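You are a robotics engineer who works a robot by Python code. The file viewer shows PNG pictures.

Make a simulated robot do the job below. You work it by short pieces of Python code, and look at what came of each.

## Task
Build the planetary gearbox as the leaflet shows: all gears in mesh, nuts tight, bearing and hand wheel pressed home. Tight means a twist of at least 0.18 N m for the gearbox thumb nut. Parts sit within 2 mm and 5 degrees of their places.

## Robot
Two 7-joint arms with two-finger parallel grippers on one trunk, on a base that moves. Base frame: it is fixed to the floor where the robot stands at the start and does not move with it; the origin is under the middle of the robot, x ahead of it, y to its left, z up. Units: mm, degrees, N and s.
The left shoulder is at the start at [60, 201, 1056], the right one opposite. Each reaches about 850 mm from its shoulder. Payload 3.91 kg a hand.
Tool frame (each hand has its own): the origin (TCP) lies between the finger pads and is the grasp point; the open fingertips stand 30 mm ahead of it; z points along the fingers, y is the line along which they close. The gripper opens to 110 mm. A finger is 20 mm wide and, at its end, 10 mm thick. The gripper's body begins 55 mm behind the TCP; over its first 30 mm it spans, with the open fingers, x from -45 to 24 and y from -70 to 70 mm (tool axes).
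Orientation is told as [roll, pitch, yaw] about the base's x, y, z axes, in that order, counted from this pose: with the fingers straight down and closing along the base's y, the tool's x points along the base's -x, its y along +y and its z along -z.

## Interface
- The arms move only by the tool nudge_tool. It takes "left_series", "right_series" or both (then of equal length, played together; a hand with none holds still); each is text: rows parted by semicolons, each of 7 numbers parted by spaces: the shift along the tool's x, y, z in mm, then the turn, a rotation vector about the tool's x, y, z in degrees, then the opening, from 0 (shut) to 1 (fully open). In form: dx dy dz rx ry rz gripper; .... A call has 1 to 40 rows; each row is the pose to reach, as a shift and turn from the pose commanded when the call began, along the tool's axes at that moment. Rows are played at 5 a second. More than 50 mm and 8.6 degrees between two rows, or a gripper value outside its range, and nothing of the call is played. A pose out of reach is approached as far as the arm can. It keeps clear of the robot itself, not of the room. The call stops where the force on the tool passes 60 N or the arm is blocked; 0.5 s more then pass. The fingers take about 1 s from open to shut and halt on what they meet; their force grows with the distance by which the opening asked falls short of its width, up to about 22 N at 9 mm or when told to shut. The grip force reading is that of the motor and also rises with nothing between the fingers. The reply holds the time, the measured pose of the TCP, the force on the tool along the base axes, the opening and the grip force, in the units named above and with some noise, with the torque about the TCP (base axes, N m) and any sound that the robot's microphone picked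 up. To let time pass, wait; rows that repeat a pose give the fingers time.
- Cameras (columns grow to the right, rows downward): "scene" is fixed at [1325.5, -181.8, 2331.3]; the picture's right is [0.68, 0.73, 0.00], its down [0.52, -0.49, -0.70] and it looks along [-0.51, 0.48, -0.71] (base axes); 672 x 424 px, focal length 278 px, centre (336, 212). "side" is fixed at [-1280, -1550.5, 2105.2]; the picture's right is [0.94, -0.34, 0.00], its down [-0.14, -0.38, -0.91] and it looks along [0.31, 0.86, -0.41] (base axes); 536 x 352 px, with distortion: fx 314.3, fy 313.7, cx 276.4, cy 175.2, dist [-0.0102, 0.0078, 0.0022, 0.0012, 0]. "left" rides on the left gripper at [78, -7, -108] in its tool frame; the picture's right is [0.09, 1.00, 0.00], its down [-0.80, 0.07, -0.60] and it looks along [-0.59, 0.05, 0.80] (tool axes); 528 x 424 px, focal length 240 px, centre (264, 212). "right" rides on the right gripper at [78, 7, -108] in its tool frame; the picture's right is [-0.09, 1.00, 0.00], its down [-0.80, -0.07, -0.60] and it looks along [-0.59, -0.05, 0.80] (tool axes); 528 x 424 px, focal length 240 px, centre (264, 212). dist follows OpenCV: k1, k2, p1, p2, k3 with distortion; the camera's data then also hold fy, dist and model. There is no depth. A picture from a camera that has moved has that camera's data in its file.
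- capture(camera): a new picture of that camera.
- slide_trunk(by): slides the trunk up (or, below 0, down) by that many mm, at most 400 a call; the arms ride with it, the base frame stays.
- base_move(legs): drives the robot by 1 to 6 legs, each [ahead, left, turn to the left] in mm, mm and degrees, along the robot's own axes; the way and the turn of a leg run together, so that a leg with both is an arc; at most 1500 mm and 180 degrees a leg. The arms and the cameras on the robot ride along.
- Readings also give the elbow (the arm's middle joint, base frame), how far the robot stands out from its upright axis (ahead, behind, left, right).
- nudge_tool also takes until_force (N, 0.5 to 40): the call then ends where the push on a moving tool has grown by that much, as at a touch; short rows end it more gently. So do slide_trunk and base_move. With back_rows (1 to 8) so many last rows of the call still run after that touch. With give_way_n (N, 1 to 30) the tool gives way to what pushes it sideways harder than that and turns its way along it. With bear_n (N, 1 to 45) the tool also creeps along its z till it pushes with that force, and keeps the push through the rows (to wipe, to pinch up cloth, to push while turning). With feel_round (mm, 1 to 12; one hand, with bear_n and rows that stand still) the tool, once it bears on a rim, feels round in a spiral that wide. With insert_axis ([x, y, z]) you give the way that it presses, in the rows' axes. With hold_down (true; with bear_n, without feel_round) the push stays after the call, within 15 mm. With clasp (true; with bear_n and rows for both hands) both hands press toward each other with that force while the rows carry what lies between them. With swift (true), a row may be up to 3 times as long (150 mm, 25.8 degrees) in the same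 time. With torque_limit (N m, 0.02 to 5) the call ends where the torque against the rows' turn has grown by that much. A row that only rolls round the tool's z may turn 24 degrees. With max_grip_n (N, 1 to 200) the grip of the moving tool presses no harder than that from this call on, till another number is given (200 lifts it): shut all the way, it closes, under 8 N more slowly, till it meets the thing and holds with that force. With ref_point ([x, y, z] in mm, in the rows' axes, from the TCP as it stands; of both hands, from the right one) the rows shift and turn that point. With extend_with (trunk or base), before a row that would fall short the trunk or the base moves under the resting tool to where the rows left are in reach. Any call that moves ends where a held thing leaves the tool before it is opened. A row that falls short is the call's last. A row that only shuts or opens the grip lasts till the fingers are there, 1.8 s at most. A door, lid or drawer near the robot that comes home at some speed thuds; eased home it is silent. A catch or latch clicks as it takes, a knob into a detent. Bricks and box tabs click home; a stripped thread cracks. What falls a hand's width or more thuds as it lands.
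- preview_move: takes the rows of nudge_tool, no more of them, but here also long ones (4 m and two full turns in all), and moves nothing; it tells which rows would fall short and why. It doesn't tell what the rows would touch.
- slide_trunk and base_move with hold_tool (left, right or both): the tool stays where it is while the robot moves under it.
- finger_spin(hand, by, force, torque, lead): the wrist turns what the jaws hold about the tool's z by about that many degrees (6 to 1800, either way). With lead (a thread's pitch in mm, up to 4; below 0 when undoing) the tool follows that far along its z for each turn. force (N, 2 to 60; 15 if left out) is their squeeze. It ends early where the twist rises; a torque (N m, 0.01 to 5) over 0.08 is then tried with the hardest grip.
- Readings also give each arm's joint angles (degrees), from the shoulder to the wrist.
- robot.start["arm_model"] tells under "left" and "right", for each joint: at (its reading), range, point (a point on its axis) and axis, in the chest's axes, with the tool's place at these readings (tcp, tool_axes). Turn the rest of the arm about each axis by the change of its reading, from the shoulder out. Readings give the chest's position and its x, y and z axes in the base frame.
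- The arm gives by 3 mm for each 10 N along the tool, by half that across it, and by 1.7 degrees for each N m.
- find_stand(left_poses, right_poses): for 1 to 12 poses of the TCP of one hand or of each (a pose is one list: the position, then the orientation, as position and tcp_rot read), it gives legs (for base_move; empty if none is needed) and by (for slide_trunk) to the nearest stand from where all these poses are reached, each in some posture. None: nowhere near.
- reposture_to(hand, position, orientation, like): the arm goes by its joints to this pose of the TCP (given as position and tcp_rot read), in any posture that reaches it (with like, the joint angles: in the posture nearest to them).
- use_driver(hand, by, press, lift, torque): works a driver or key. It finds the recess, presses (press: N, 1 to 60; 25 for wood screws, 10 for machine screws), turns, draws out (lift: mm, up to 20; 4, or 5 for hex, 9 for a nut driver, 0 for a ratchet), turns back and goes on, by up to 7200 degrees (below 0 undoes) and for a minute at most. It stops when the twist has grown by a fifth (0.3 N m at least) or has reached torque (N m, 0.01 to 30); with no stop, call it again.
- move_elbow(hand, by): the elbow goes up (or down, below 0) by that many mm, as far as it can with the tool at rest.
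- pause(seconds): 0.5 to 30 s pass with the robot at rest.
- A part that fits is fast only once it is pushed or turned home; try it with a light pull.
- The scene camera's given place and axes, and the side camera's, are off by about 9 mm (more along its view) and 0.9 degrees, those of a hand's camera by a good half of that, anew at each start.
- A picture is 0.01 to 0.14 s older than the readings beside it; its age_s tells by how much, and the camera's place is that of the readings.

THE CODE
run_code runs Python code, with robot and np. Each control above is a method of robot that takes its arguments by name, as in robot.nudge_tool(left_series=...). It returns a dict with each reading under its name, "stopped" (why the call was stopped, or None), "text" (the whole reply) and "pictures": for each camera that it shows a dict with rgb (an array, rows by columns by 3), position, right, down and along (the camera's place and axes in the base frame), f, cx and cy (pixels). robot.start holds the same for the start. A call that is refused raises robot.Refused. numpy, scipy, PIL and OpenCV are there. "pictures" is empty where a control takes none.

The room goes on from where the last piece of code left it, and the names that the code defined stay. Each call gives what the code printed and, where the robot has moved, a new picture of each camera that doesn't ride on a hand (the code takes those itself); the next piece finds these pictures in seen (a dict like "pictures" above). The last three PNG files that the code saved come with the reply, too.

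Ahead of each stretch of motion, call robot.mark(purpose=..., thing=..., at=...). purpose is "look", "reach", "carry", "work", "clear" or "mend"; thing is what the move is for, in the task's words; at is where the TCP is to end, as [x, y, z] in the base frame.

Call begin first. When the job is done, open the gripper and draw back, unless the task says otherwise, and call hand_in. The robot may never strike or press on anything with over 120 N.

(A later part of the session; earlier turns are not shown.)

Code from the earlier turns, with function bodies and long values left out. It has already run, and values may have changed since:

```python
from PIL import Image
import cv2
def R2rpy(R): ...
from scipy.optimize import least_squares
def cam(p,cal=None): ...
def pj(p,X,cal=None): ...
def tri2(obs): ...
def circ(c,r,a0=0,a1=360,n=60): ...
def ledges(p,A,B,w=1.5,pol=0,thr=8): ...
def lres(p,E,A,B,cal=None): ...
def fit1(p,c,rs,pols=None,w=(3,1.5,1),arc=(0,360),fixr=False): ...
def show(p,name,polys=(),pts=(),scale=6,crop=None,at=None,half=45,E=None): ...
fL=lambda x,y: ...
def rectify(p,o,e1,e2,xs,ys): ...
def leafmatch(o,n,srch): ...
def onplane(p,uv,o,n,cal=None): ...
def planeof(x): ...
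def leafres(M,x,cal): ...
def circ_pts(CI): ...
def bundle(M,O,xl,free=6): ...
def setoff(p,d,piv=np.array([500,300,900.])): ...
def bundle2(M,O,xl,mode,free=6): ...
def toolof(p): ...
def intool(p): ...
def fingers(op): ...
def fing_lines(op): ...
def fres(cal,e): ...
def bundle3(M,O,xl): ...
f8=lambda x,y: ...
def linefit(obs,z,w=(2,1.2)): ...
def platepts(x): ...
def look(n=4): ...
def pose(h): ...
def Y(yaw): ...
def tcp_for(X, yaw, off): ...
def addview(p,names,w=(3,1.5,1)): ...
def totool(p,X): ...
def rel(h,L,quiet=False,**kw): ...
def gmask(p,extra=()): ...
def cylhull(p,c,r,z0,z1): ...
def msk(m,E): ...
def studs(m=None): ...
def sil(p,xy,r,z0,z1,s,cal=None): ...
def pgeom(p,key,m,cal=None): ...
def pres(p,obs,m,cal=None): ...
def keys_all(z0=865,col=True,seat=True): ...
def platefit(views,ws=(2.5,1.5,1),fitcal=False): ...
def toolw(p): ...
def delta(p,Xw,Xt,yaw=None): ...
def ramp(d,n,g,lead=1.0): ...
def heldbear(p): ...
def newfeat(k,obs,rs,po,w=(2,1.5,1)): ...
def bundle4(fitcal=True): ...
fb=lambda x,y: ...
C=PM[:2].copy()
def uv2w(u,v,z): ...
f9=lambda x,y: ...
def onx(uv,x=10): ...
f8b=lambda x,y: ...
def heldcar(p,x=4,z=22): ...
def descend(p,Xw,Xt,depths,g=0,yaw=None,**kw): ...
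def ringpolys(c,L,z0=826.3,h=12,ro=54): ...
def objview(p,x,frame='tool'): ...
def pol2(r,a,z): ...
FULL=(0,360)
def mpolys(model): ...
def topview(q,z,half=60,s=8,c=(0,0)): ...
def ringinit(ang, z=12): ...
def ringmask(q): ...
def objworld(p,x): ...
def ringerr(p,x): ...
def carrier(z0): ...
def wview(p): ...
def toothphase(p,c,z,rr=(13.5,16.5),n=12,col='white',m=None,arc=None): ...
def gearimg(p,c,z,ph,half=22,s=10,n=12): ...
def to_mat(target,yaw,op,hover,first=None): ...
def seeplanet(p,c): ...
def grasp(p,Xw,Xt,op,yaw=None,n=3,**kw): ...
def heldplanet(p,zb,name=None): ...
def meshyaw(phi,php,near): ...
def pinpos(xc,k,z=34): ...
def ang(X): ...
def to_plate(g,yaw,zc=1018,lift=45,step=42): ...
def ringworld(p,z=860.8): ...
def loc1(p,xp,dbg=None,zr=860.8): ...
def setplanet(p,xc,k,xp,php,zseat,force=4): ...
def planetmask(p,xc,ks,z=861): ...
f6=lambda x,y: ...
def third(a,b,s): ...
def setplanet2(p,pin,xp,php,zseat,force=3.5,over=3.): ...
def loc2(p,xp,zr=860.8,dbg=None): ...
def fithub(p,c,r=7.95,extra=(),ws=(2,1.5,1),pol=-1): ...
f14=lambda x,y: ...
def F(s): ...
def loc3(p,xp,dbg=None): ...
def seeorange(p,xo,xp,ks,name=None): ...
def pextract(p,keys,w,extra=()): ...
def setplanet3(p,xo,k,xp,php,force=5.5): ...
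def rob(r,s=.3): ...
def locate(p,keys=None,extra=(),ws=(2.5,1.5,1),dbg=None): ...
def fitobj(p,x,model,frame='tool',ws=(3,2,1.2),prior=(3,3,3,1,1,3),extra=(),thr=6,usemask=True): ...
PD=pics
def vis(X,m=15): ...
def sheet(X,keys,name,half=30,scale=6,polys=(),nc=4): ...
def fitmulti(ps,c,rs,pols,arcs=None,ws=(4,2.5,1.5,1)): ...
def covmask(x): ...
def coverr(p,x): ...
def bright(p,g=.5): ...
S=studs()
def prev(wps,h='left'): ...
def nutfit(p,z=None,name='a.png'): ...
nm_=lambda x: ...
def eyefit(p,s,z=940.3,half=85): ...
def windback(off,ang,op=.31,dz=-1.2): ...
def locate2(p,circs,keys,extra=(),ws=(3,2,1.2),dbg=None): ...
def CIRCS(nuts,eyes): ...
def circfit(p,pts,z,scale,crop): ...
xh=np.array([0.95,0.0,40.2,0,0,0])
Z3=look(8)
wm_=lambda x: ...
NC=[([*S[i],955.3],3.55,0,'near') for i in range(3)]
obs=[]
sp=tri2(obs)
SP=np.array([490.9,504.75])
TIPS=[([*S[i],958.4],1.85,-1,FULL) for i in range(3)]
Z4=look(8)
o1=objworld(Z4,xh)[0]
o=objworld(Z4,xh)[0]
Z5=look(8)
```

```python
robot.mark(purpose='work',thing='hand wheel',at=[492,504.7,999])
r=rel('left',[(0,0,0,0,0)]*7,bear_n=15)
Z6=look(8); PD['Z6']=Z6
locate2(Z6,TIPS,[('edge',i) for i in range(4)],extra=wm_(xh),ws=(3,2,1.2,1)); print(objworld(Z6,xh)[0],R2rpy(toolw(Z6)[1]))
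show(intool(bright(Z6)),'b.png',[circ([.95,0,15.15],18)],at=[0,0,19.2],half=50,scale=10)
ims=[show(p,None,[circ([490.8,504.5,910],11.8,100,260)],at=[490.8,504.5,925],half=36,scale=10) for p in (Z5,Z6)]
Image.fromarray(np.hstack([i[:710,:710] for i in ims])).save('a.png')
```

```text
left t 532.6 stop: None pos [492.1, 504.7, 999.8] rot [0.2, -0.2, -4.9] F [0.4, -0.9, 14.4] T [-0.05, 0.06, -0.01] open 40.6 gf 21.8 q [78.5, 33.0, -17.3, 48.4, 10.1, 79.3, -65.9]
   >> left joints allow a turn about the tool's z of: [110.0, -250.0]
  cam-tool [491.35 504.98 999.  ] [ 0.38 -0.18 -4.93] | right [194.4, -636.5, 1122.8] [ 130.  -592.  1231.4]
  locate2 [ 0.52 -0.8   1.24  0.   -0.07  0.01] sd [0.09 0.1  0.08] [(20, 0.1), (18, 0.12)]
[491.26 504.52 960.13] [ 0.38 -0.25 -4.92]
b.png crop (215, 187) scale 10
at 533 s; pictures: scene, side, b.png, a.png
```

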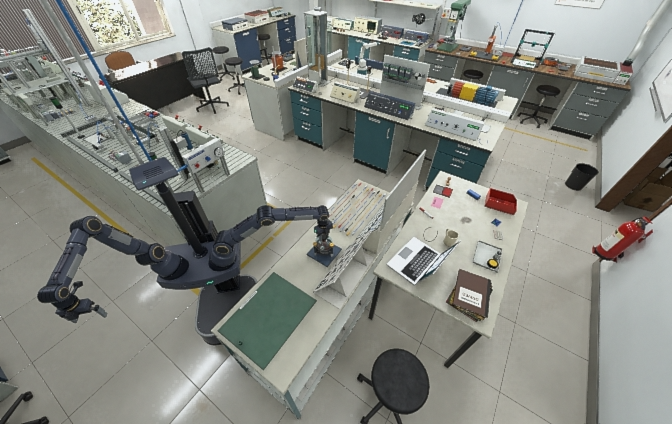

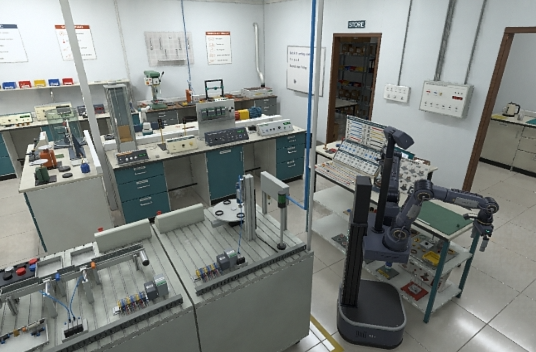

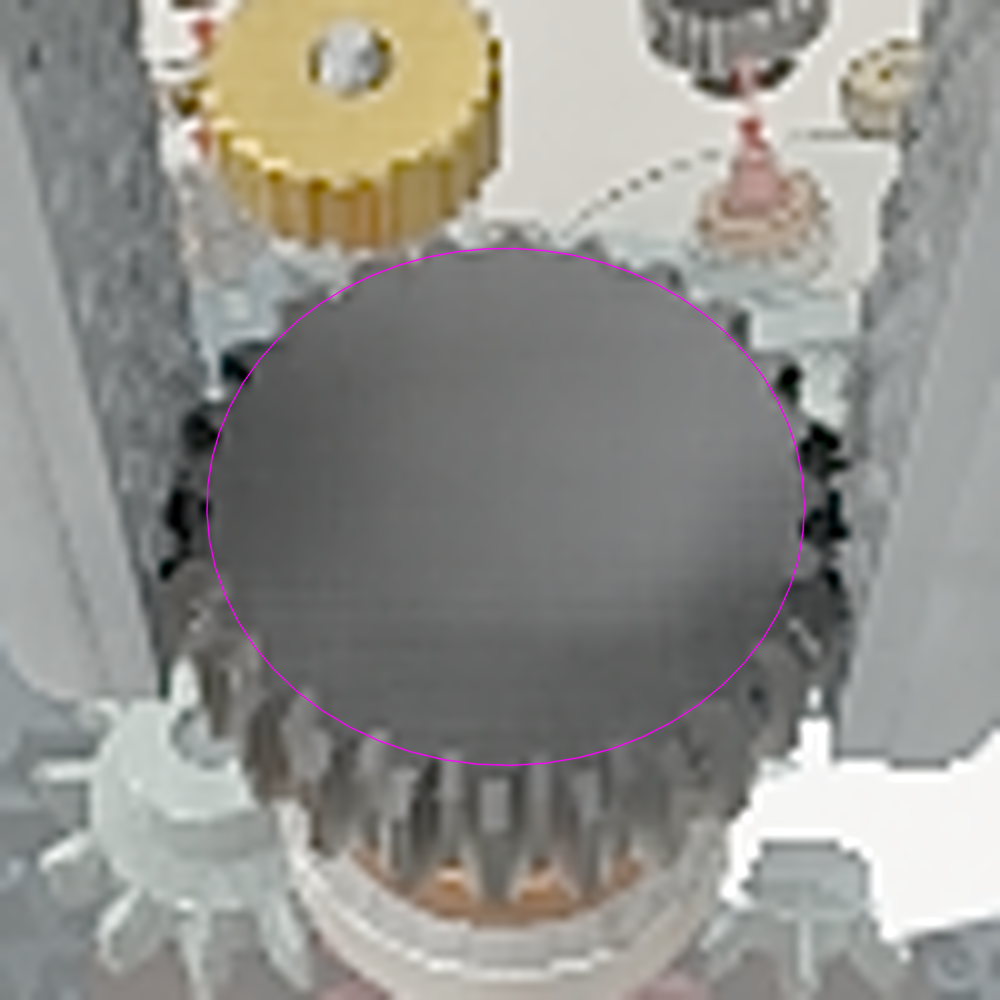

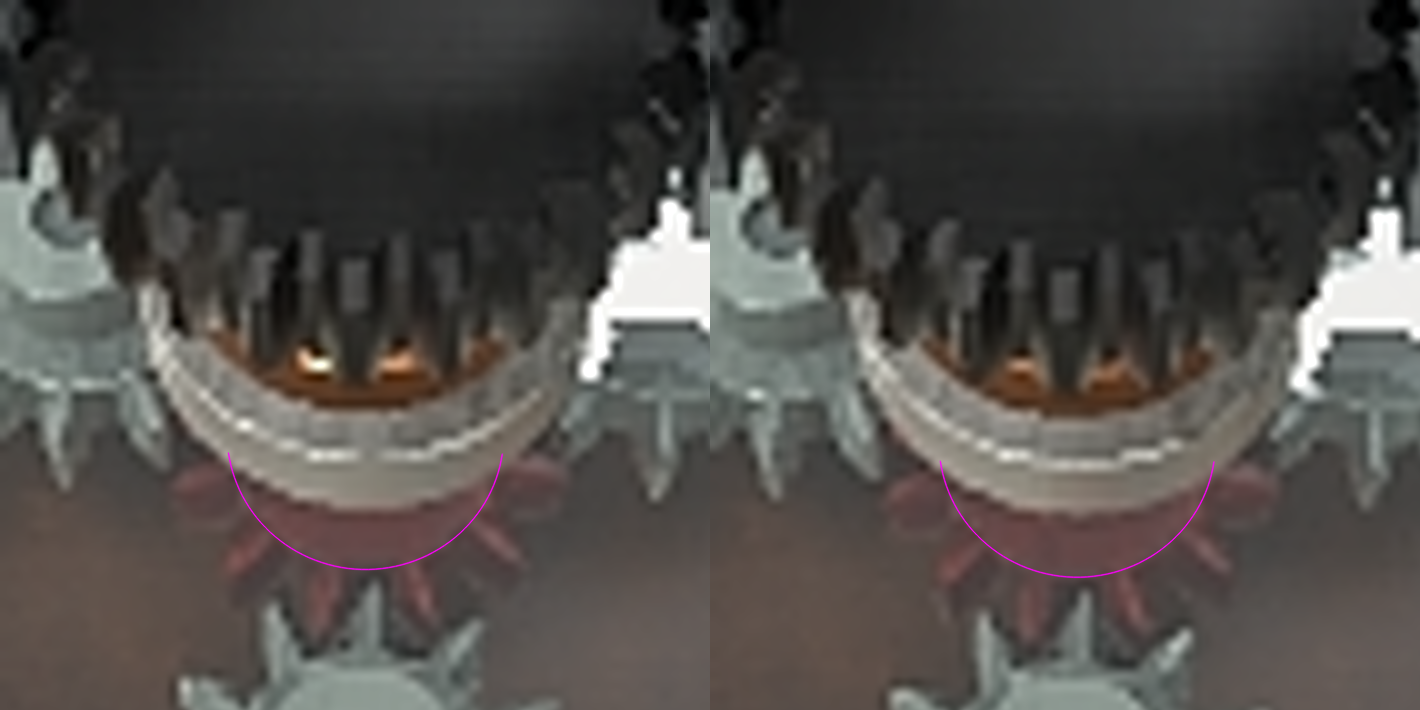

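```python
r=rel('left',[(0,0,-3,0,0),(0,0,-6,0,0),(0,0,-7.5,0,0)])
fz=r['left_force'][2]; dz=r['left_position'][2]-999.8
more=max(0,fz)*.55+2.5-max(0,dz); print('more',more)
if more>.7: r=rel('left',[(0,0,-more/2,0,0),(0,0,-more,0,0),(0,0,-more,0,0),(0,0,-more,0,0)])
Z7=look(8); PD['Z7']=Z7
locate2(Z7,TIPS,[('edge',i) for i in range(4)],extra=wm_(xh),ws=(3,2,1.2,1)); print(objworld(Z7,xh)[0],R2rpy(toolw(Z7)[1]))
show(intool(bright(Z7)),'b.png',[circ([.95,0,15.15],18)],at=[0,0,19.2],half=50,scale=10)
ims=[show(p,None,[circ([490.8,504.5,910],11.8,100,260)],at=[490.8,504.5,925],half=36,scale=10) for p in (Z6,Z7)]
Image.fromarray(np.hstack([i[:710,:710] for i in ims])).save('a.png')
```

```text
left t 533.4 stop: None pos [492.3, 504.8, 999.9] rot [0.1, -0.1, -4.9] F [0.8, 0.2, 2.2] T [-0.01, 0.0, 0.0] open 40.6 gf 22.0 q [78.5, 32.9, -17.3, 48.4, 10.0, 79.5, -65.8]
   >> left joints allow a turn about the tool's z of: [110.0, -250.0]
more 3.6099999999999772
left t 534.3 stop: None pos [491.9, 506.4, 1001.8] rot [0.1, 0.0, -4.9] F [0.4, -0.1, -0.7] T [-0.01, -0.01, -0.01] open 40.6 gf 21.5 q [78.6, 32.9, -17.3, 48.0, 10.0, 80.0, -65.9]
   >> left joints allow a turn about the tool's z of: [110.0, -250.0]
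  cam-tool [ 490.43  504.95 1001.32] [ 0.09  0.07 -4.95] | right [194.2, -635.3, 1124.7] [ 131.5 -589.5 1232.3]
  locate2 [ 1.17 -0.25  0.8   0.01 -0.13  0.05] sd [0.1  0.1  0.08] [(9, 0.32), (20, 0.13), (17, 0.13)]
[490.94 504.93 962.09] [ 0.11 -0.06 -4.9 ]
b.png crop (215, 187) scale 10
at 534 s; pictures: scene, side, b.png, a.png
```

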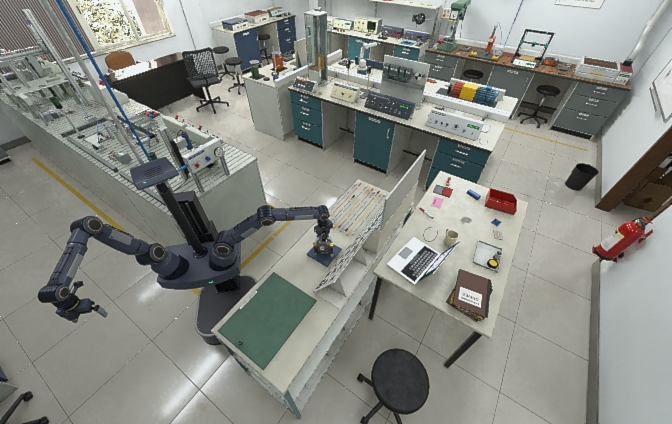

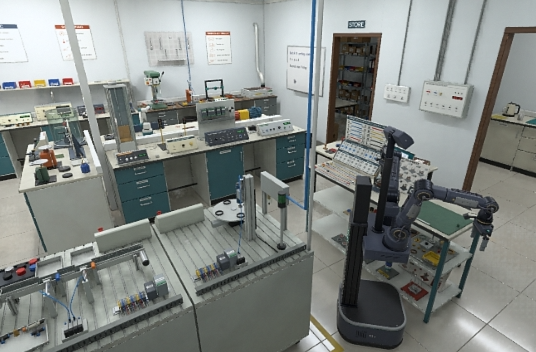

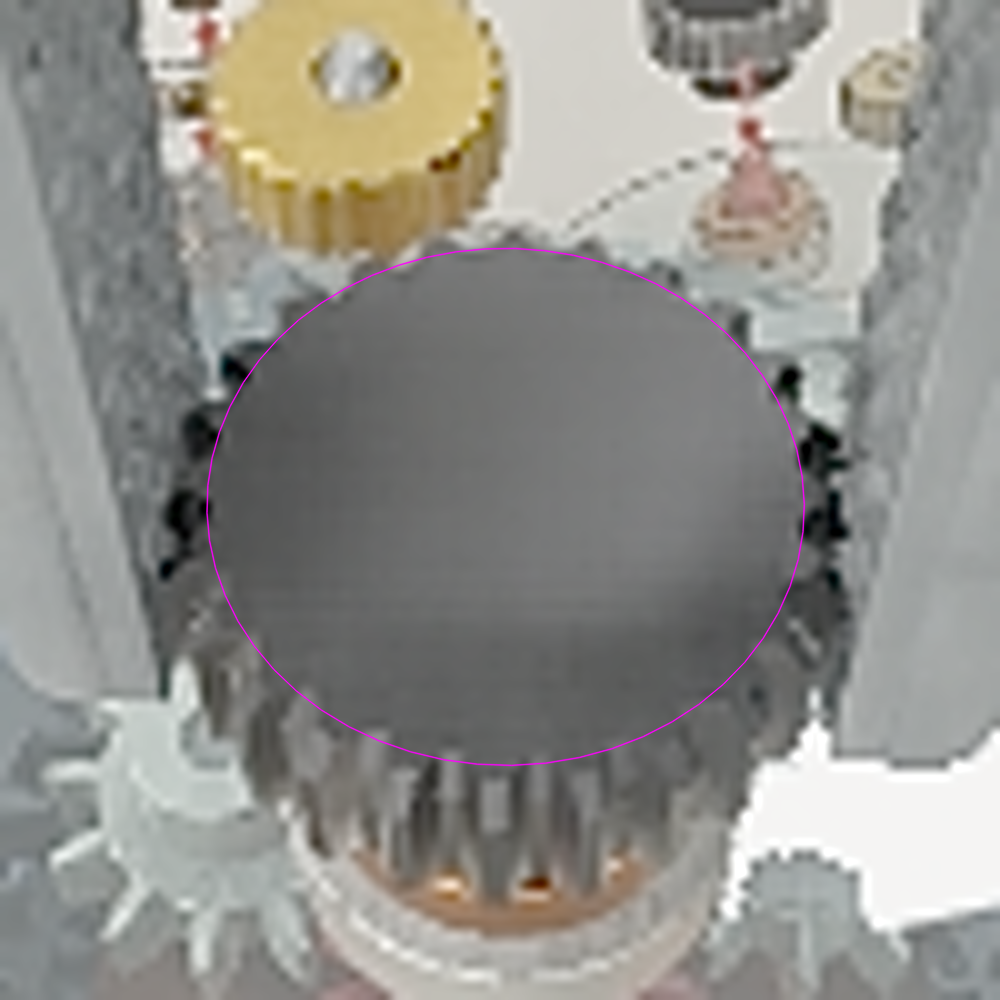

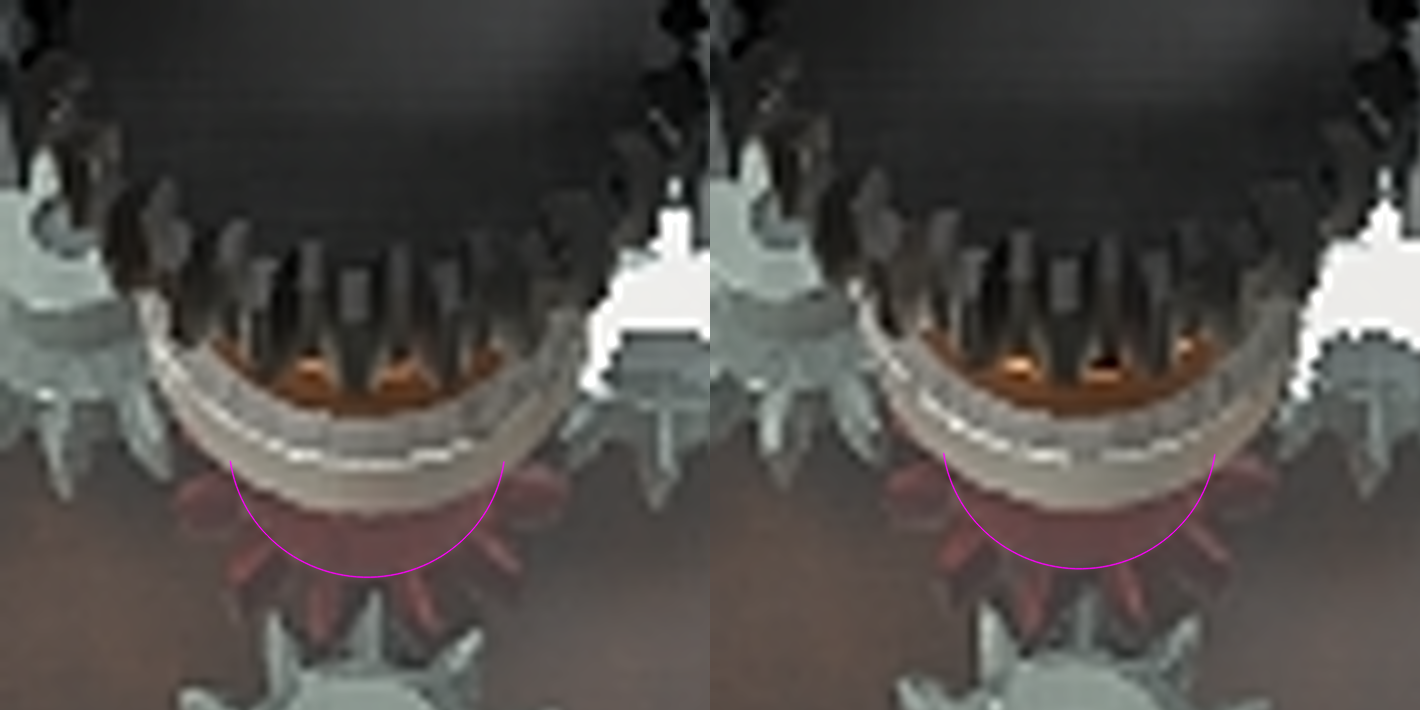

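```python
from scipy.ndimage import map_coordinates
def ortho(p,XY,z):
    uv=pj(p,np.c_[XY,np.full(len(XY),z)]); return np.stack([map_coordinates(p['rgbf'][...,k].astype(float),[uv[:,1]-.5,uv[:,0]-.5],order=3) for k in range(3)],1)
gx,gy=np.meshgrid(np.arange(-50,20,.4),np.arange(-25,25,.4)); G=np.c_[gx.ravel(),gy.ravel()]
rr=np.linalg.norm(G,axis=1); ang=np.degrees(np.arctan2(G[:,1],-G[:,0]))
def shift(pa,pb,m,z,feat):
    XY=G[m]+[490.8,504.5]; A=feat(ortho(pa,XY,z)); A=(A-A.mean())/A.std()
    def F(x):
        B=feat(ortho(pb,XY+x,z)); return (B-B.mean())/B.std()-A
    s_=least_squares(F,[0.01,0.01],diff_step=None,x_scale=.3); return s_.x.round(2),round(float(np.std(s_.fun)),2)
redf=lambda c:c[:,0]-c[:,1]-(c[:,1]-c[:,2])*1.5
lum=lambda c:c[:,1]
mred=(rr>10.5)&(rr<19)&(abs(ang-5)<55)&~((abs(ang-5)<22)&(rr>13.5))
mpl=np.linalg.norm(G-[-33,3],axis=1)<13
for a,b in (('Z4','Z5'),('Z5','Z6'),('Z6','Z7'),('Z5','Z7'),('Z4','Z7'),('Z3','Z7')):
    print(a,b,'red',shift(PD[a],PD[b],mred,910,redf),'planet',shift(PD[a],PD[b],mpl,915,lum))
print('expected x shift for a 2 mm rise:',2*64/198)
```

```text
Z4 Z5 red (array([ 0.27, -0.38]), 0.37) planet (array([-0.22,  0.09]), 0.45)
Z5 Z6 red (array([-0.28,  0.11]), 0.15) planet (array([-0.23,  0.12]), 0.23)
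Z6 Z7 red (array([0.3 , 0.21]), 0.17) planet (array([ 0.18, -0.14]), 0.44)
Z5 Z7 red (array([0.04, 0.3 ]), 0.21) planet (array([-0.07, -0.06]), 0.45)
Z4 Z7 red (array([ 0.18, -0.01]), 0.34) planet (array([-0.23, -0.01]), 0.46)
Z3 Z7 red (array([ 0.26, -0.4 ]), 0.3) planet (array([-0.12, -0.02]), 0.47)
expected x shift for a 2 mm rise: 0.6464646464646465
at 534 s; pictures: none, as the robot has not moved
```

```python
def rawshift(pa,pb,m,z,feat):
    uv=pj(pa,np.c_[G[m]+[490.8,504.5],np.full(m.sum(),z)])
    sm=lambda p,uv:feat(np.stack([map_coordinates(p['rgbf'][...,k].astype(float),[uv[:,1]-.5,uv[:,0]-.5],order=3) for k in range(3)],1))
    A=sm(pa,uv); A=(A-A.mean())/A.std()
    def F(x):
        B=sm(pb,uv+x); return (B-B.mean())/B.std()-A
    s_=least_squares(F,[0.01,0.01]); return s_.x.round(2)
for a,b in (('Z5','Z6'),('Z6','Z7'),('Z5','Z7')):
    X=[490.8-14,504.5,910]
    print(a,b,'red px',rawshift(PD[a],PD[b],mred,910,redf),' if it had stayed:',(pj(PD[b],X)-pj(PD[a],X)).round(2),' planet px',rawshift(PD[a],PD[b],mpl,915,lum),' predicted',(pj(PD[b],[457.8,507.5,915])-pj(PD[a],[457.8,507.5,915])).round(2))
```

```text
Z5 Z6 red px [-0.06 -0.12]  if it had stayed: [-0.19  0.23]  planet px [-0.05 -0.03]  predicted [-0.21  0.3 ]
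Z6 Z7 red px [0.03 0.15]  if it had stayed: [-0.22 -0.13]  planet px [-0.46  0.31]  predicted [-0.3   0.06]
Z5 Z7 red px [-0.06  0.06]  if it had stayed: [-0.41  0.1 ]  planet px [-0.57  0.25]  predicted [-0.51  0.36]
at 534 s; pictures: none, as the robot has not moved
```

```python
r=rel('left',[(0,-.2,1.5,0,0),(0,-.2,3,0,0),(0,-.2,4.5,0,0),(0,-.2,6,0,0),(0,-.2,7.5,0,0)],until_force=5)
Z8=look(8); PD['Z8']=Z8
locate2(Z8,TIPS,[('edge',i) for i in range(4)],extra=wm_(xh),ws=(3,2,1.2,1)); o=objworld(Z8,xh)[0]; print(o,R2rpy(toolw(Z8)[1]))
for a,b in (('Z7','Z8'),('Z6','Z8')):
    X=[490.8-14,504.5,910]
    print(a,b,'red px',rawshift(PD[a],PD[b],mred,910,redf),' if it had stayed:',(pj(PD[b],X)-pj(PD[a],X)).round(2),' planet px',rawshift(PD[a],PD[b],mpl,915,lum))
```

```text
left t 536.0 stop: stopped in row 5 (left hand): the force on the tool changed by as much as was asked; the commanded pose now lies on the row's line, as far along as the tool got pos [493.4, 505.3, 1000.5] rot [0.1, 0.0, -4.9] F [-0.9, -0.4, 0.7] T [0.01, 0.05, 0.04] open 40.6 gf 22.5 q [78.5, 33.0, -17.3, 48.2, 10.0, 79.7, -65.8]
   >> left joints allow a turn about the tool's z of: [110.0, -250.0]
   >> stopped in row 5 (left hand): the force on the tool changed by as much as was asked; the commanded pose now lies on the row's line, as far along as the tool got
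  cam-tool [ 492.4   506.1  1001.07] [ 0.07  0.03 -4.89] | right [194.2, -635.4, 1124.5] [ 131.5 -589.6 1232.2]
  locate2 [-0.23 -1.51 -0.86  0.05 -0.11 -0.01] sd [0.1  0.11 0.08] [(6, 0.15), (20, 0.1), (18, 0.18)]
[491.49 504.85 960.17] [ 0.13 -0.08 -4.89]
Z7 Z8 red px [-0.03 -0.06]  if it had stayed: [0.07 0.02]  planet px [ 0.13 -0.06]
Z6 Z8 red px [-0.    0.06]  if it had stayed: [-0.14 -0.12]  planet px [-0.3   0.25]
at 536 s; pictures: scene, side
```

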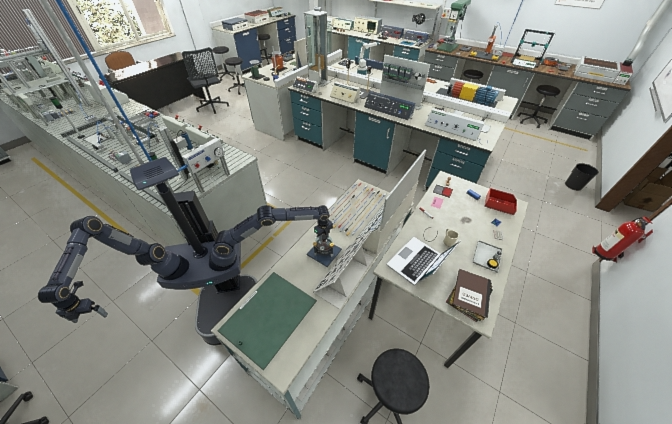

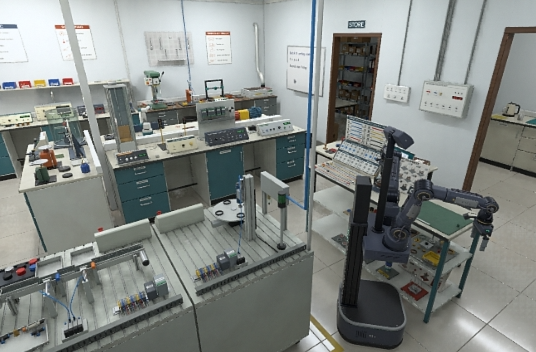

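```python
def rawsim(pa,pb,m,z,feat):
    uv=pj(pa,np.c_[G[m]+[490.8,504.5],np.full(m.sum(),z)]); c0=uv.mean(0)
    def sm(p,uv):
        f_=cv2.GaussianBlur(feat(p['rgbf'].reshape(-1,3).astype(float)).reshape(424,528),(0,0),.7); return f_
    fa,fb=sm(pa,uv),sm(pb,uv); S_=lambda f,uv:map_coordinates(f,[uv[:,1]-.5,uv[:,0]-.5],order=3)
    A=S_(fa,uv); A=(A-A.mean())/A.std()
    def F(x):
        d=uv-c0; B=S_(fb,c0+d*(1+x[2]/100)+x[3]/100*d[:,::-1]*[-1,1]+x[:2]); return (B-B.mean())/B.std()-A
    return least_squares(F,[0.01,0.01,.1,.1]).x.round(2)
mred2=(rr>11)&(rr<20)&(abs(ang-5)<70)&~((abs(ang-5)<22)&(rr>13.5))
for a,b in (('Z5','Z7'),('Z6','Z7'),('Z8','Z7'),('Z5','Z8'),('Z6','Z8'),('Z5','Z4')):
    print(a,b,'red du dv scale% rot',rawsim(PD[a],PD[b],mred,910,redf),rawsim(PD[a],PD[b],mred2,910,redf),' planet',rawsim(PD[a],PD[b],mpl,915,lum))
```

```text
Z5 Z7 red du dv scale% rot [-0.08  0.08 -0.88  1.72] [-0.03  0.01 -0.92  1.48]  planet [-0.55  0.31 -0.85 -0.56]
Z6 Z7 red du dv scale% rot [ 0.02  0.16 -0.5   0.94] [ 0.08  0.04 -0.26  0.64]  planet [-0.46  0.34 -0.42 -0.71]
Z8 Z7 red du dv scale% rot [ 0.07 -0.02 -0.1  -0.13] [ 0.12 -0.05 -0.47  0.13]  planet [-0.15  0.07 -0.44 -0.02]
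Z5 Z8 red du dv scale% rot [-0.1  -0.04 -0.42  1.63] [-0.14 -0.   -0.35  1.36]  planet [-0.4   0.24 -0.59 -0.36]
Z6 Z8 red du dv scale% rot [-0.02  0.04  0.16  0.97] [-0.04  0.01  0.36  0.48]  planet [-0.32  0.27 -0.15 -0.48]
Z5 Z4 red du dv scale% rot [ 1.3  -2.01 -8.19  4.46] [ 1.46 -2.39 -5.99  2.75]  planet [ 0.82 -0.11 -6.74 -0.1 ]
at 536 s; pictures: none, as the robot has not moved
```

```python
robot.mark(purpose='clear',thing='hand wheel',at=[465,490,1085])
rel('left',[(0,0,0,0,.48),(0,0,-6,0,.55),(0,0,-24,0,.7),(5,-3,-48,0,.85),(16,-11,-72,0,1),(25,-17,-85,0,1)])
E1=look(8); PD['E1']=E1
locate2(E1,TIPS,[('edge',i) for i in range(4)],extra=[cylhull(E1,C,21,960,986)],ws=(3,2,1.2,1))
show(E1,'a.png',scale=3)
show(E1,'b.png',[circ([490.9,504.7,985.2],18)]+[circ([*s_,955.3],12.6) for s_ in S],at=[*C[:2],935],half=85,scale=6)
```

```text
left t 538.2 stop: None pos [466.4, 490.2, 1083.8] rot [-0.1, 0.0, -4.9] F [-0.5, -0.6, 0.2] T [0.03, 0.01, 0.0] open 110.0 gf 0.0 q [78.9, 24.7, -17.9, 47.4, 8.8, 88.8, -66.9]
   >> left joints allow a turn about the tool's z of: [110.0, -250.0]
  cam-tool [ 464.39  489.77 1085.16] [-0.01  0.03 -5.01] | right [194.2, -635.4, 1124.5] [ 131.4 -589.6 1232.2]
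  locate2 [ 1.5  -0.87  0.2  -0.03  0.01  0.07] sd [0.18 0.19 0.14] [(16, 0.16), (15, 0.1), (16, 0.19)]
a.png crop (0, 150) scale 3
b.png crop (166, 192) scale 6
at 538 s; pictures: scene, side, a.png, b.png
```

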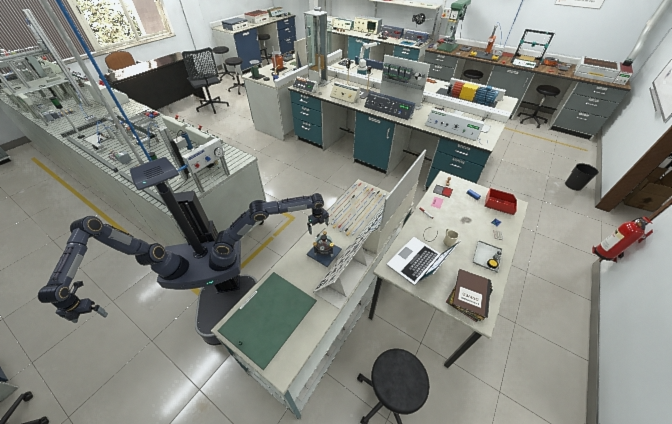

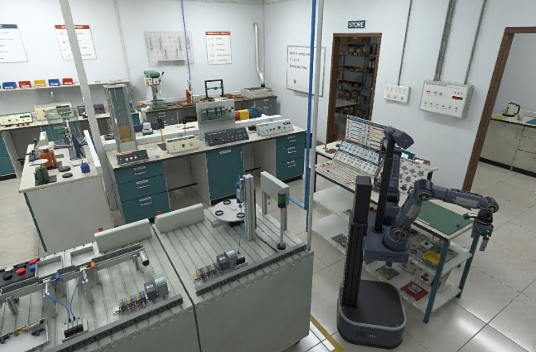

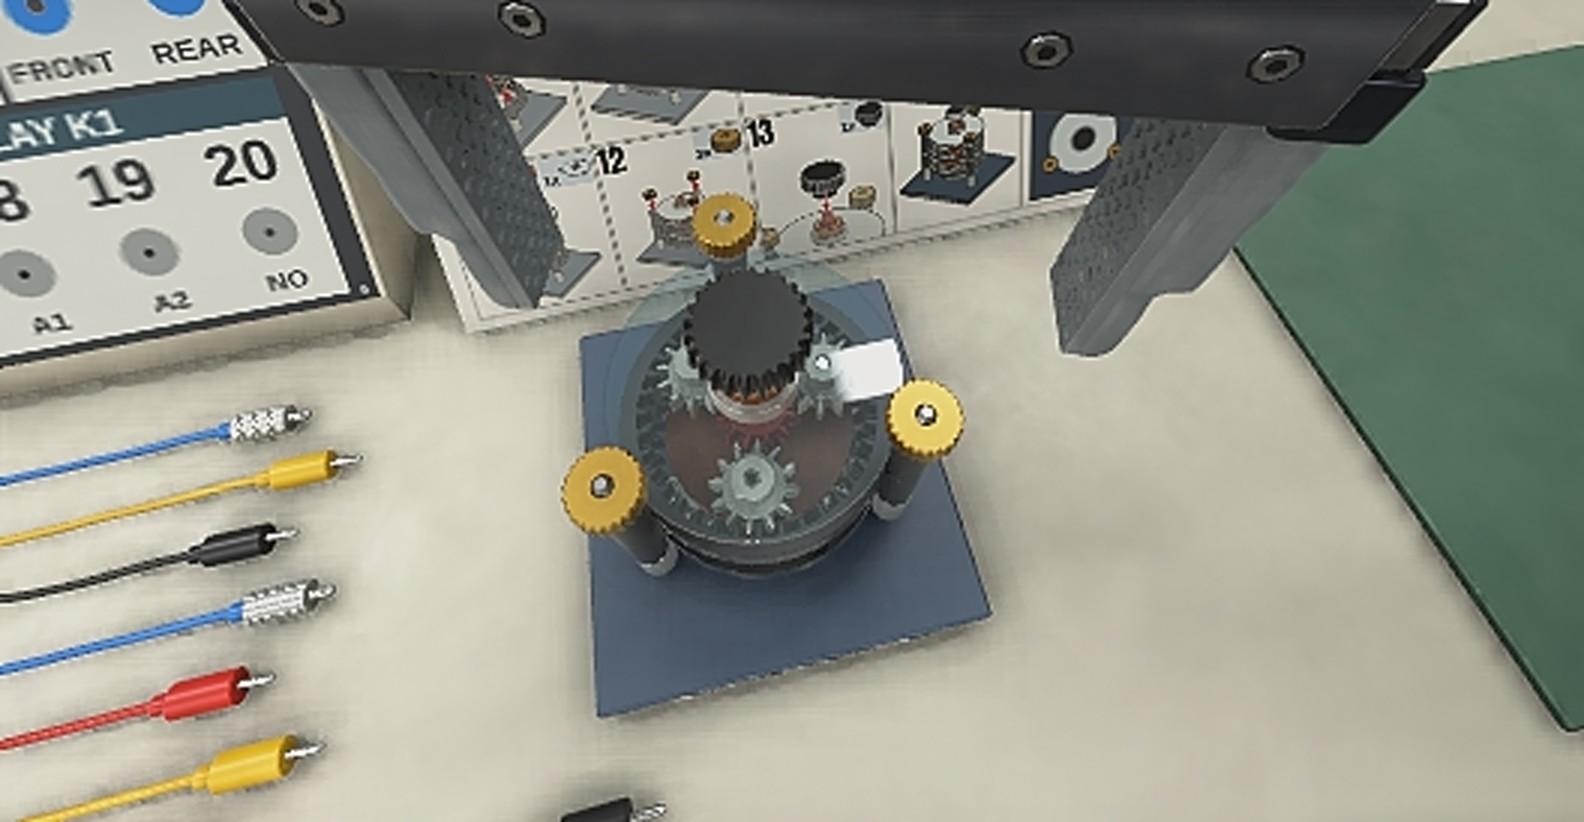

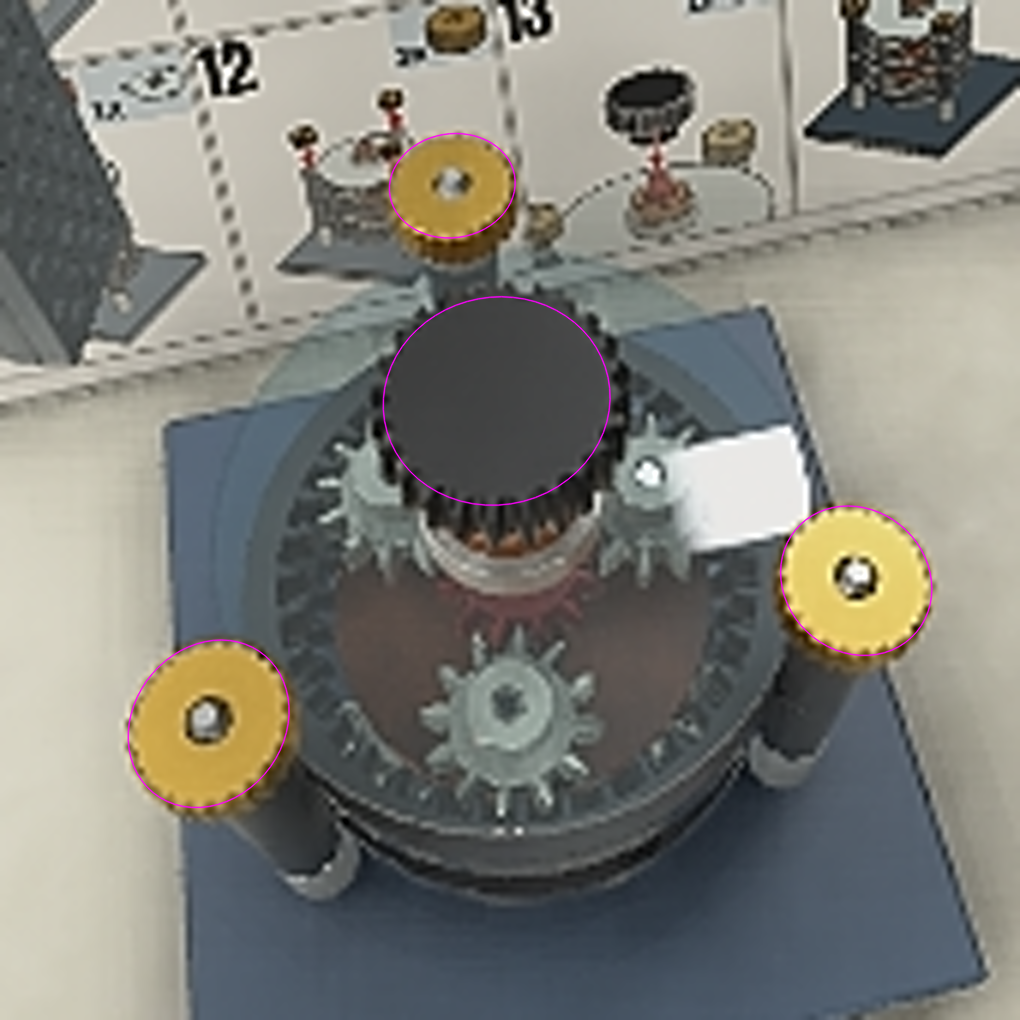

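Request:
hand_in()

```text
Handed in.
```

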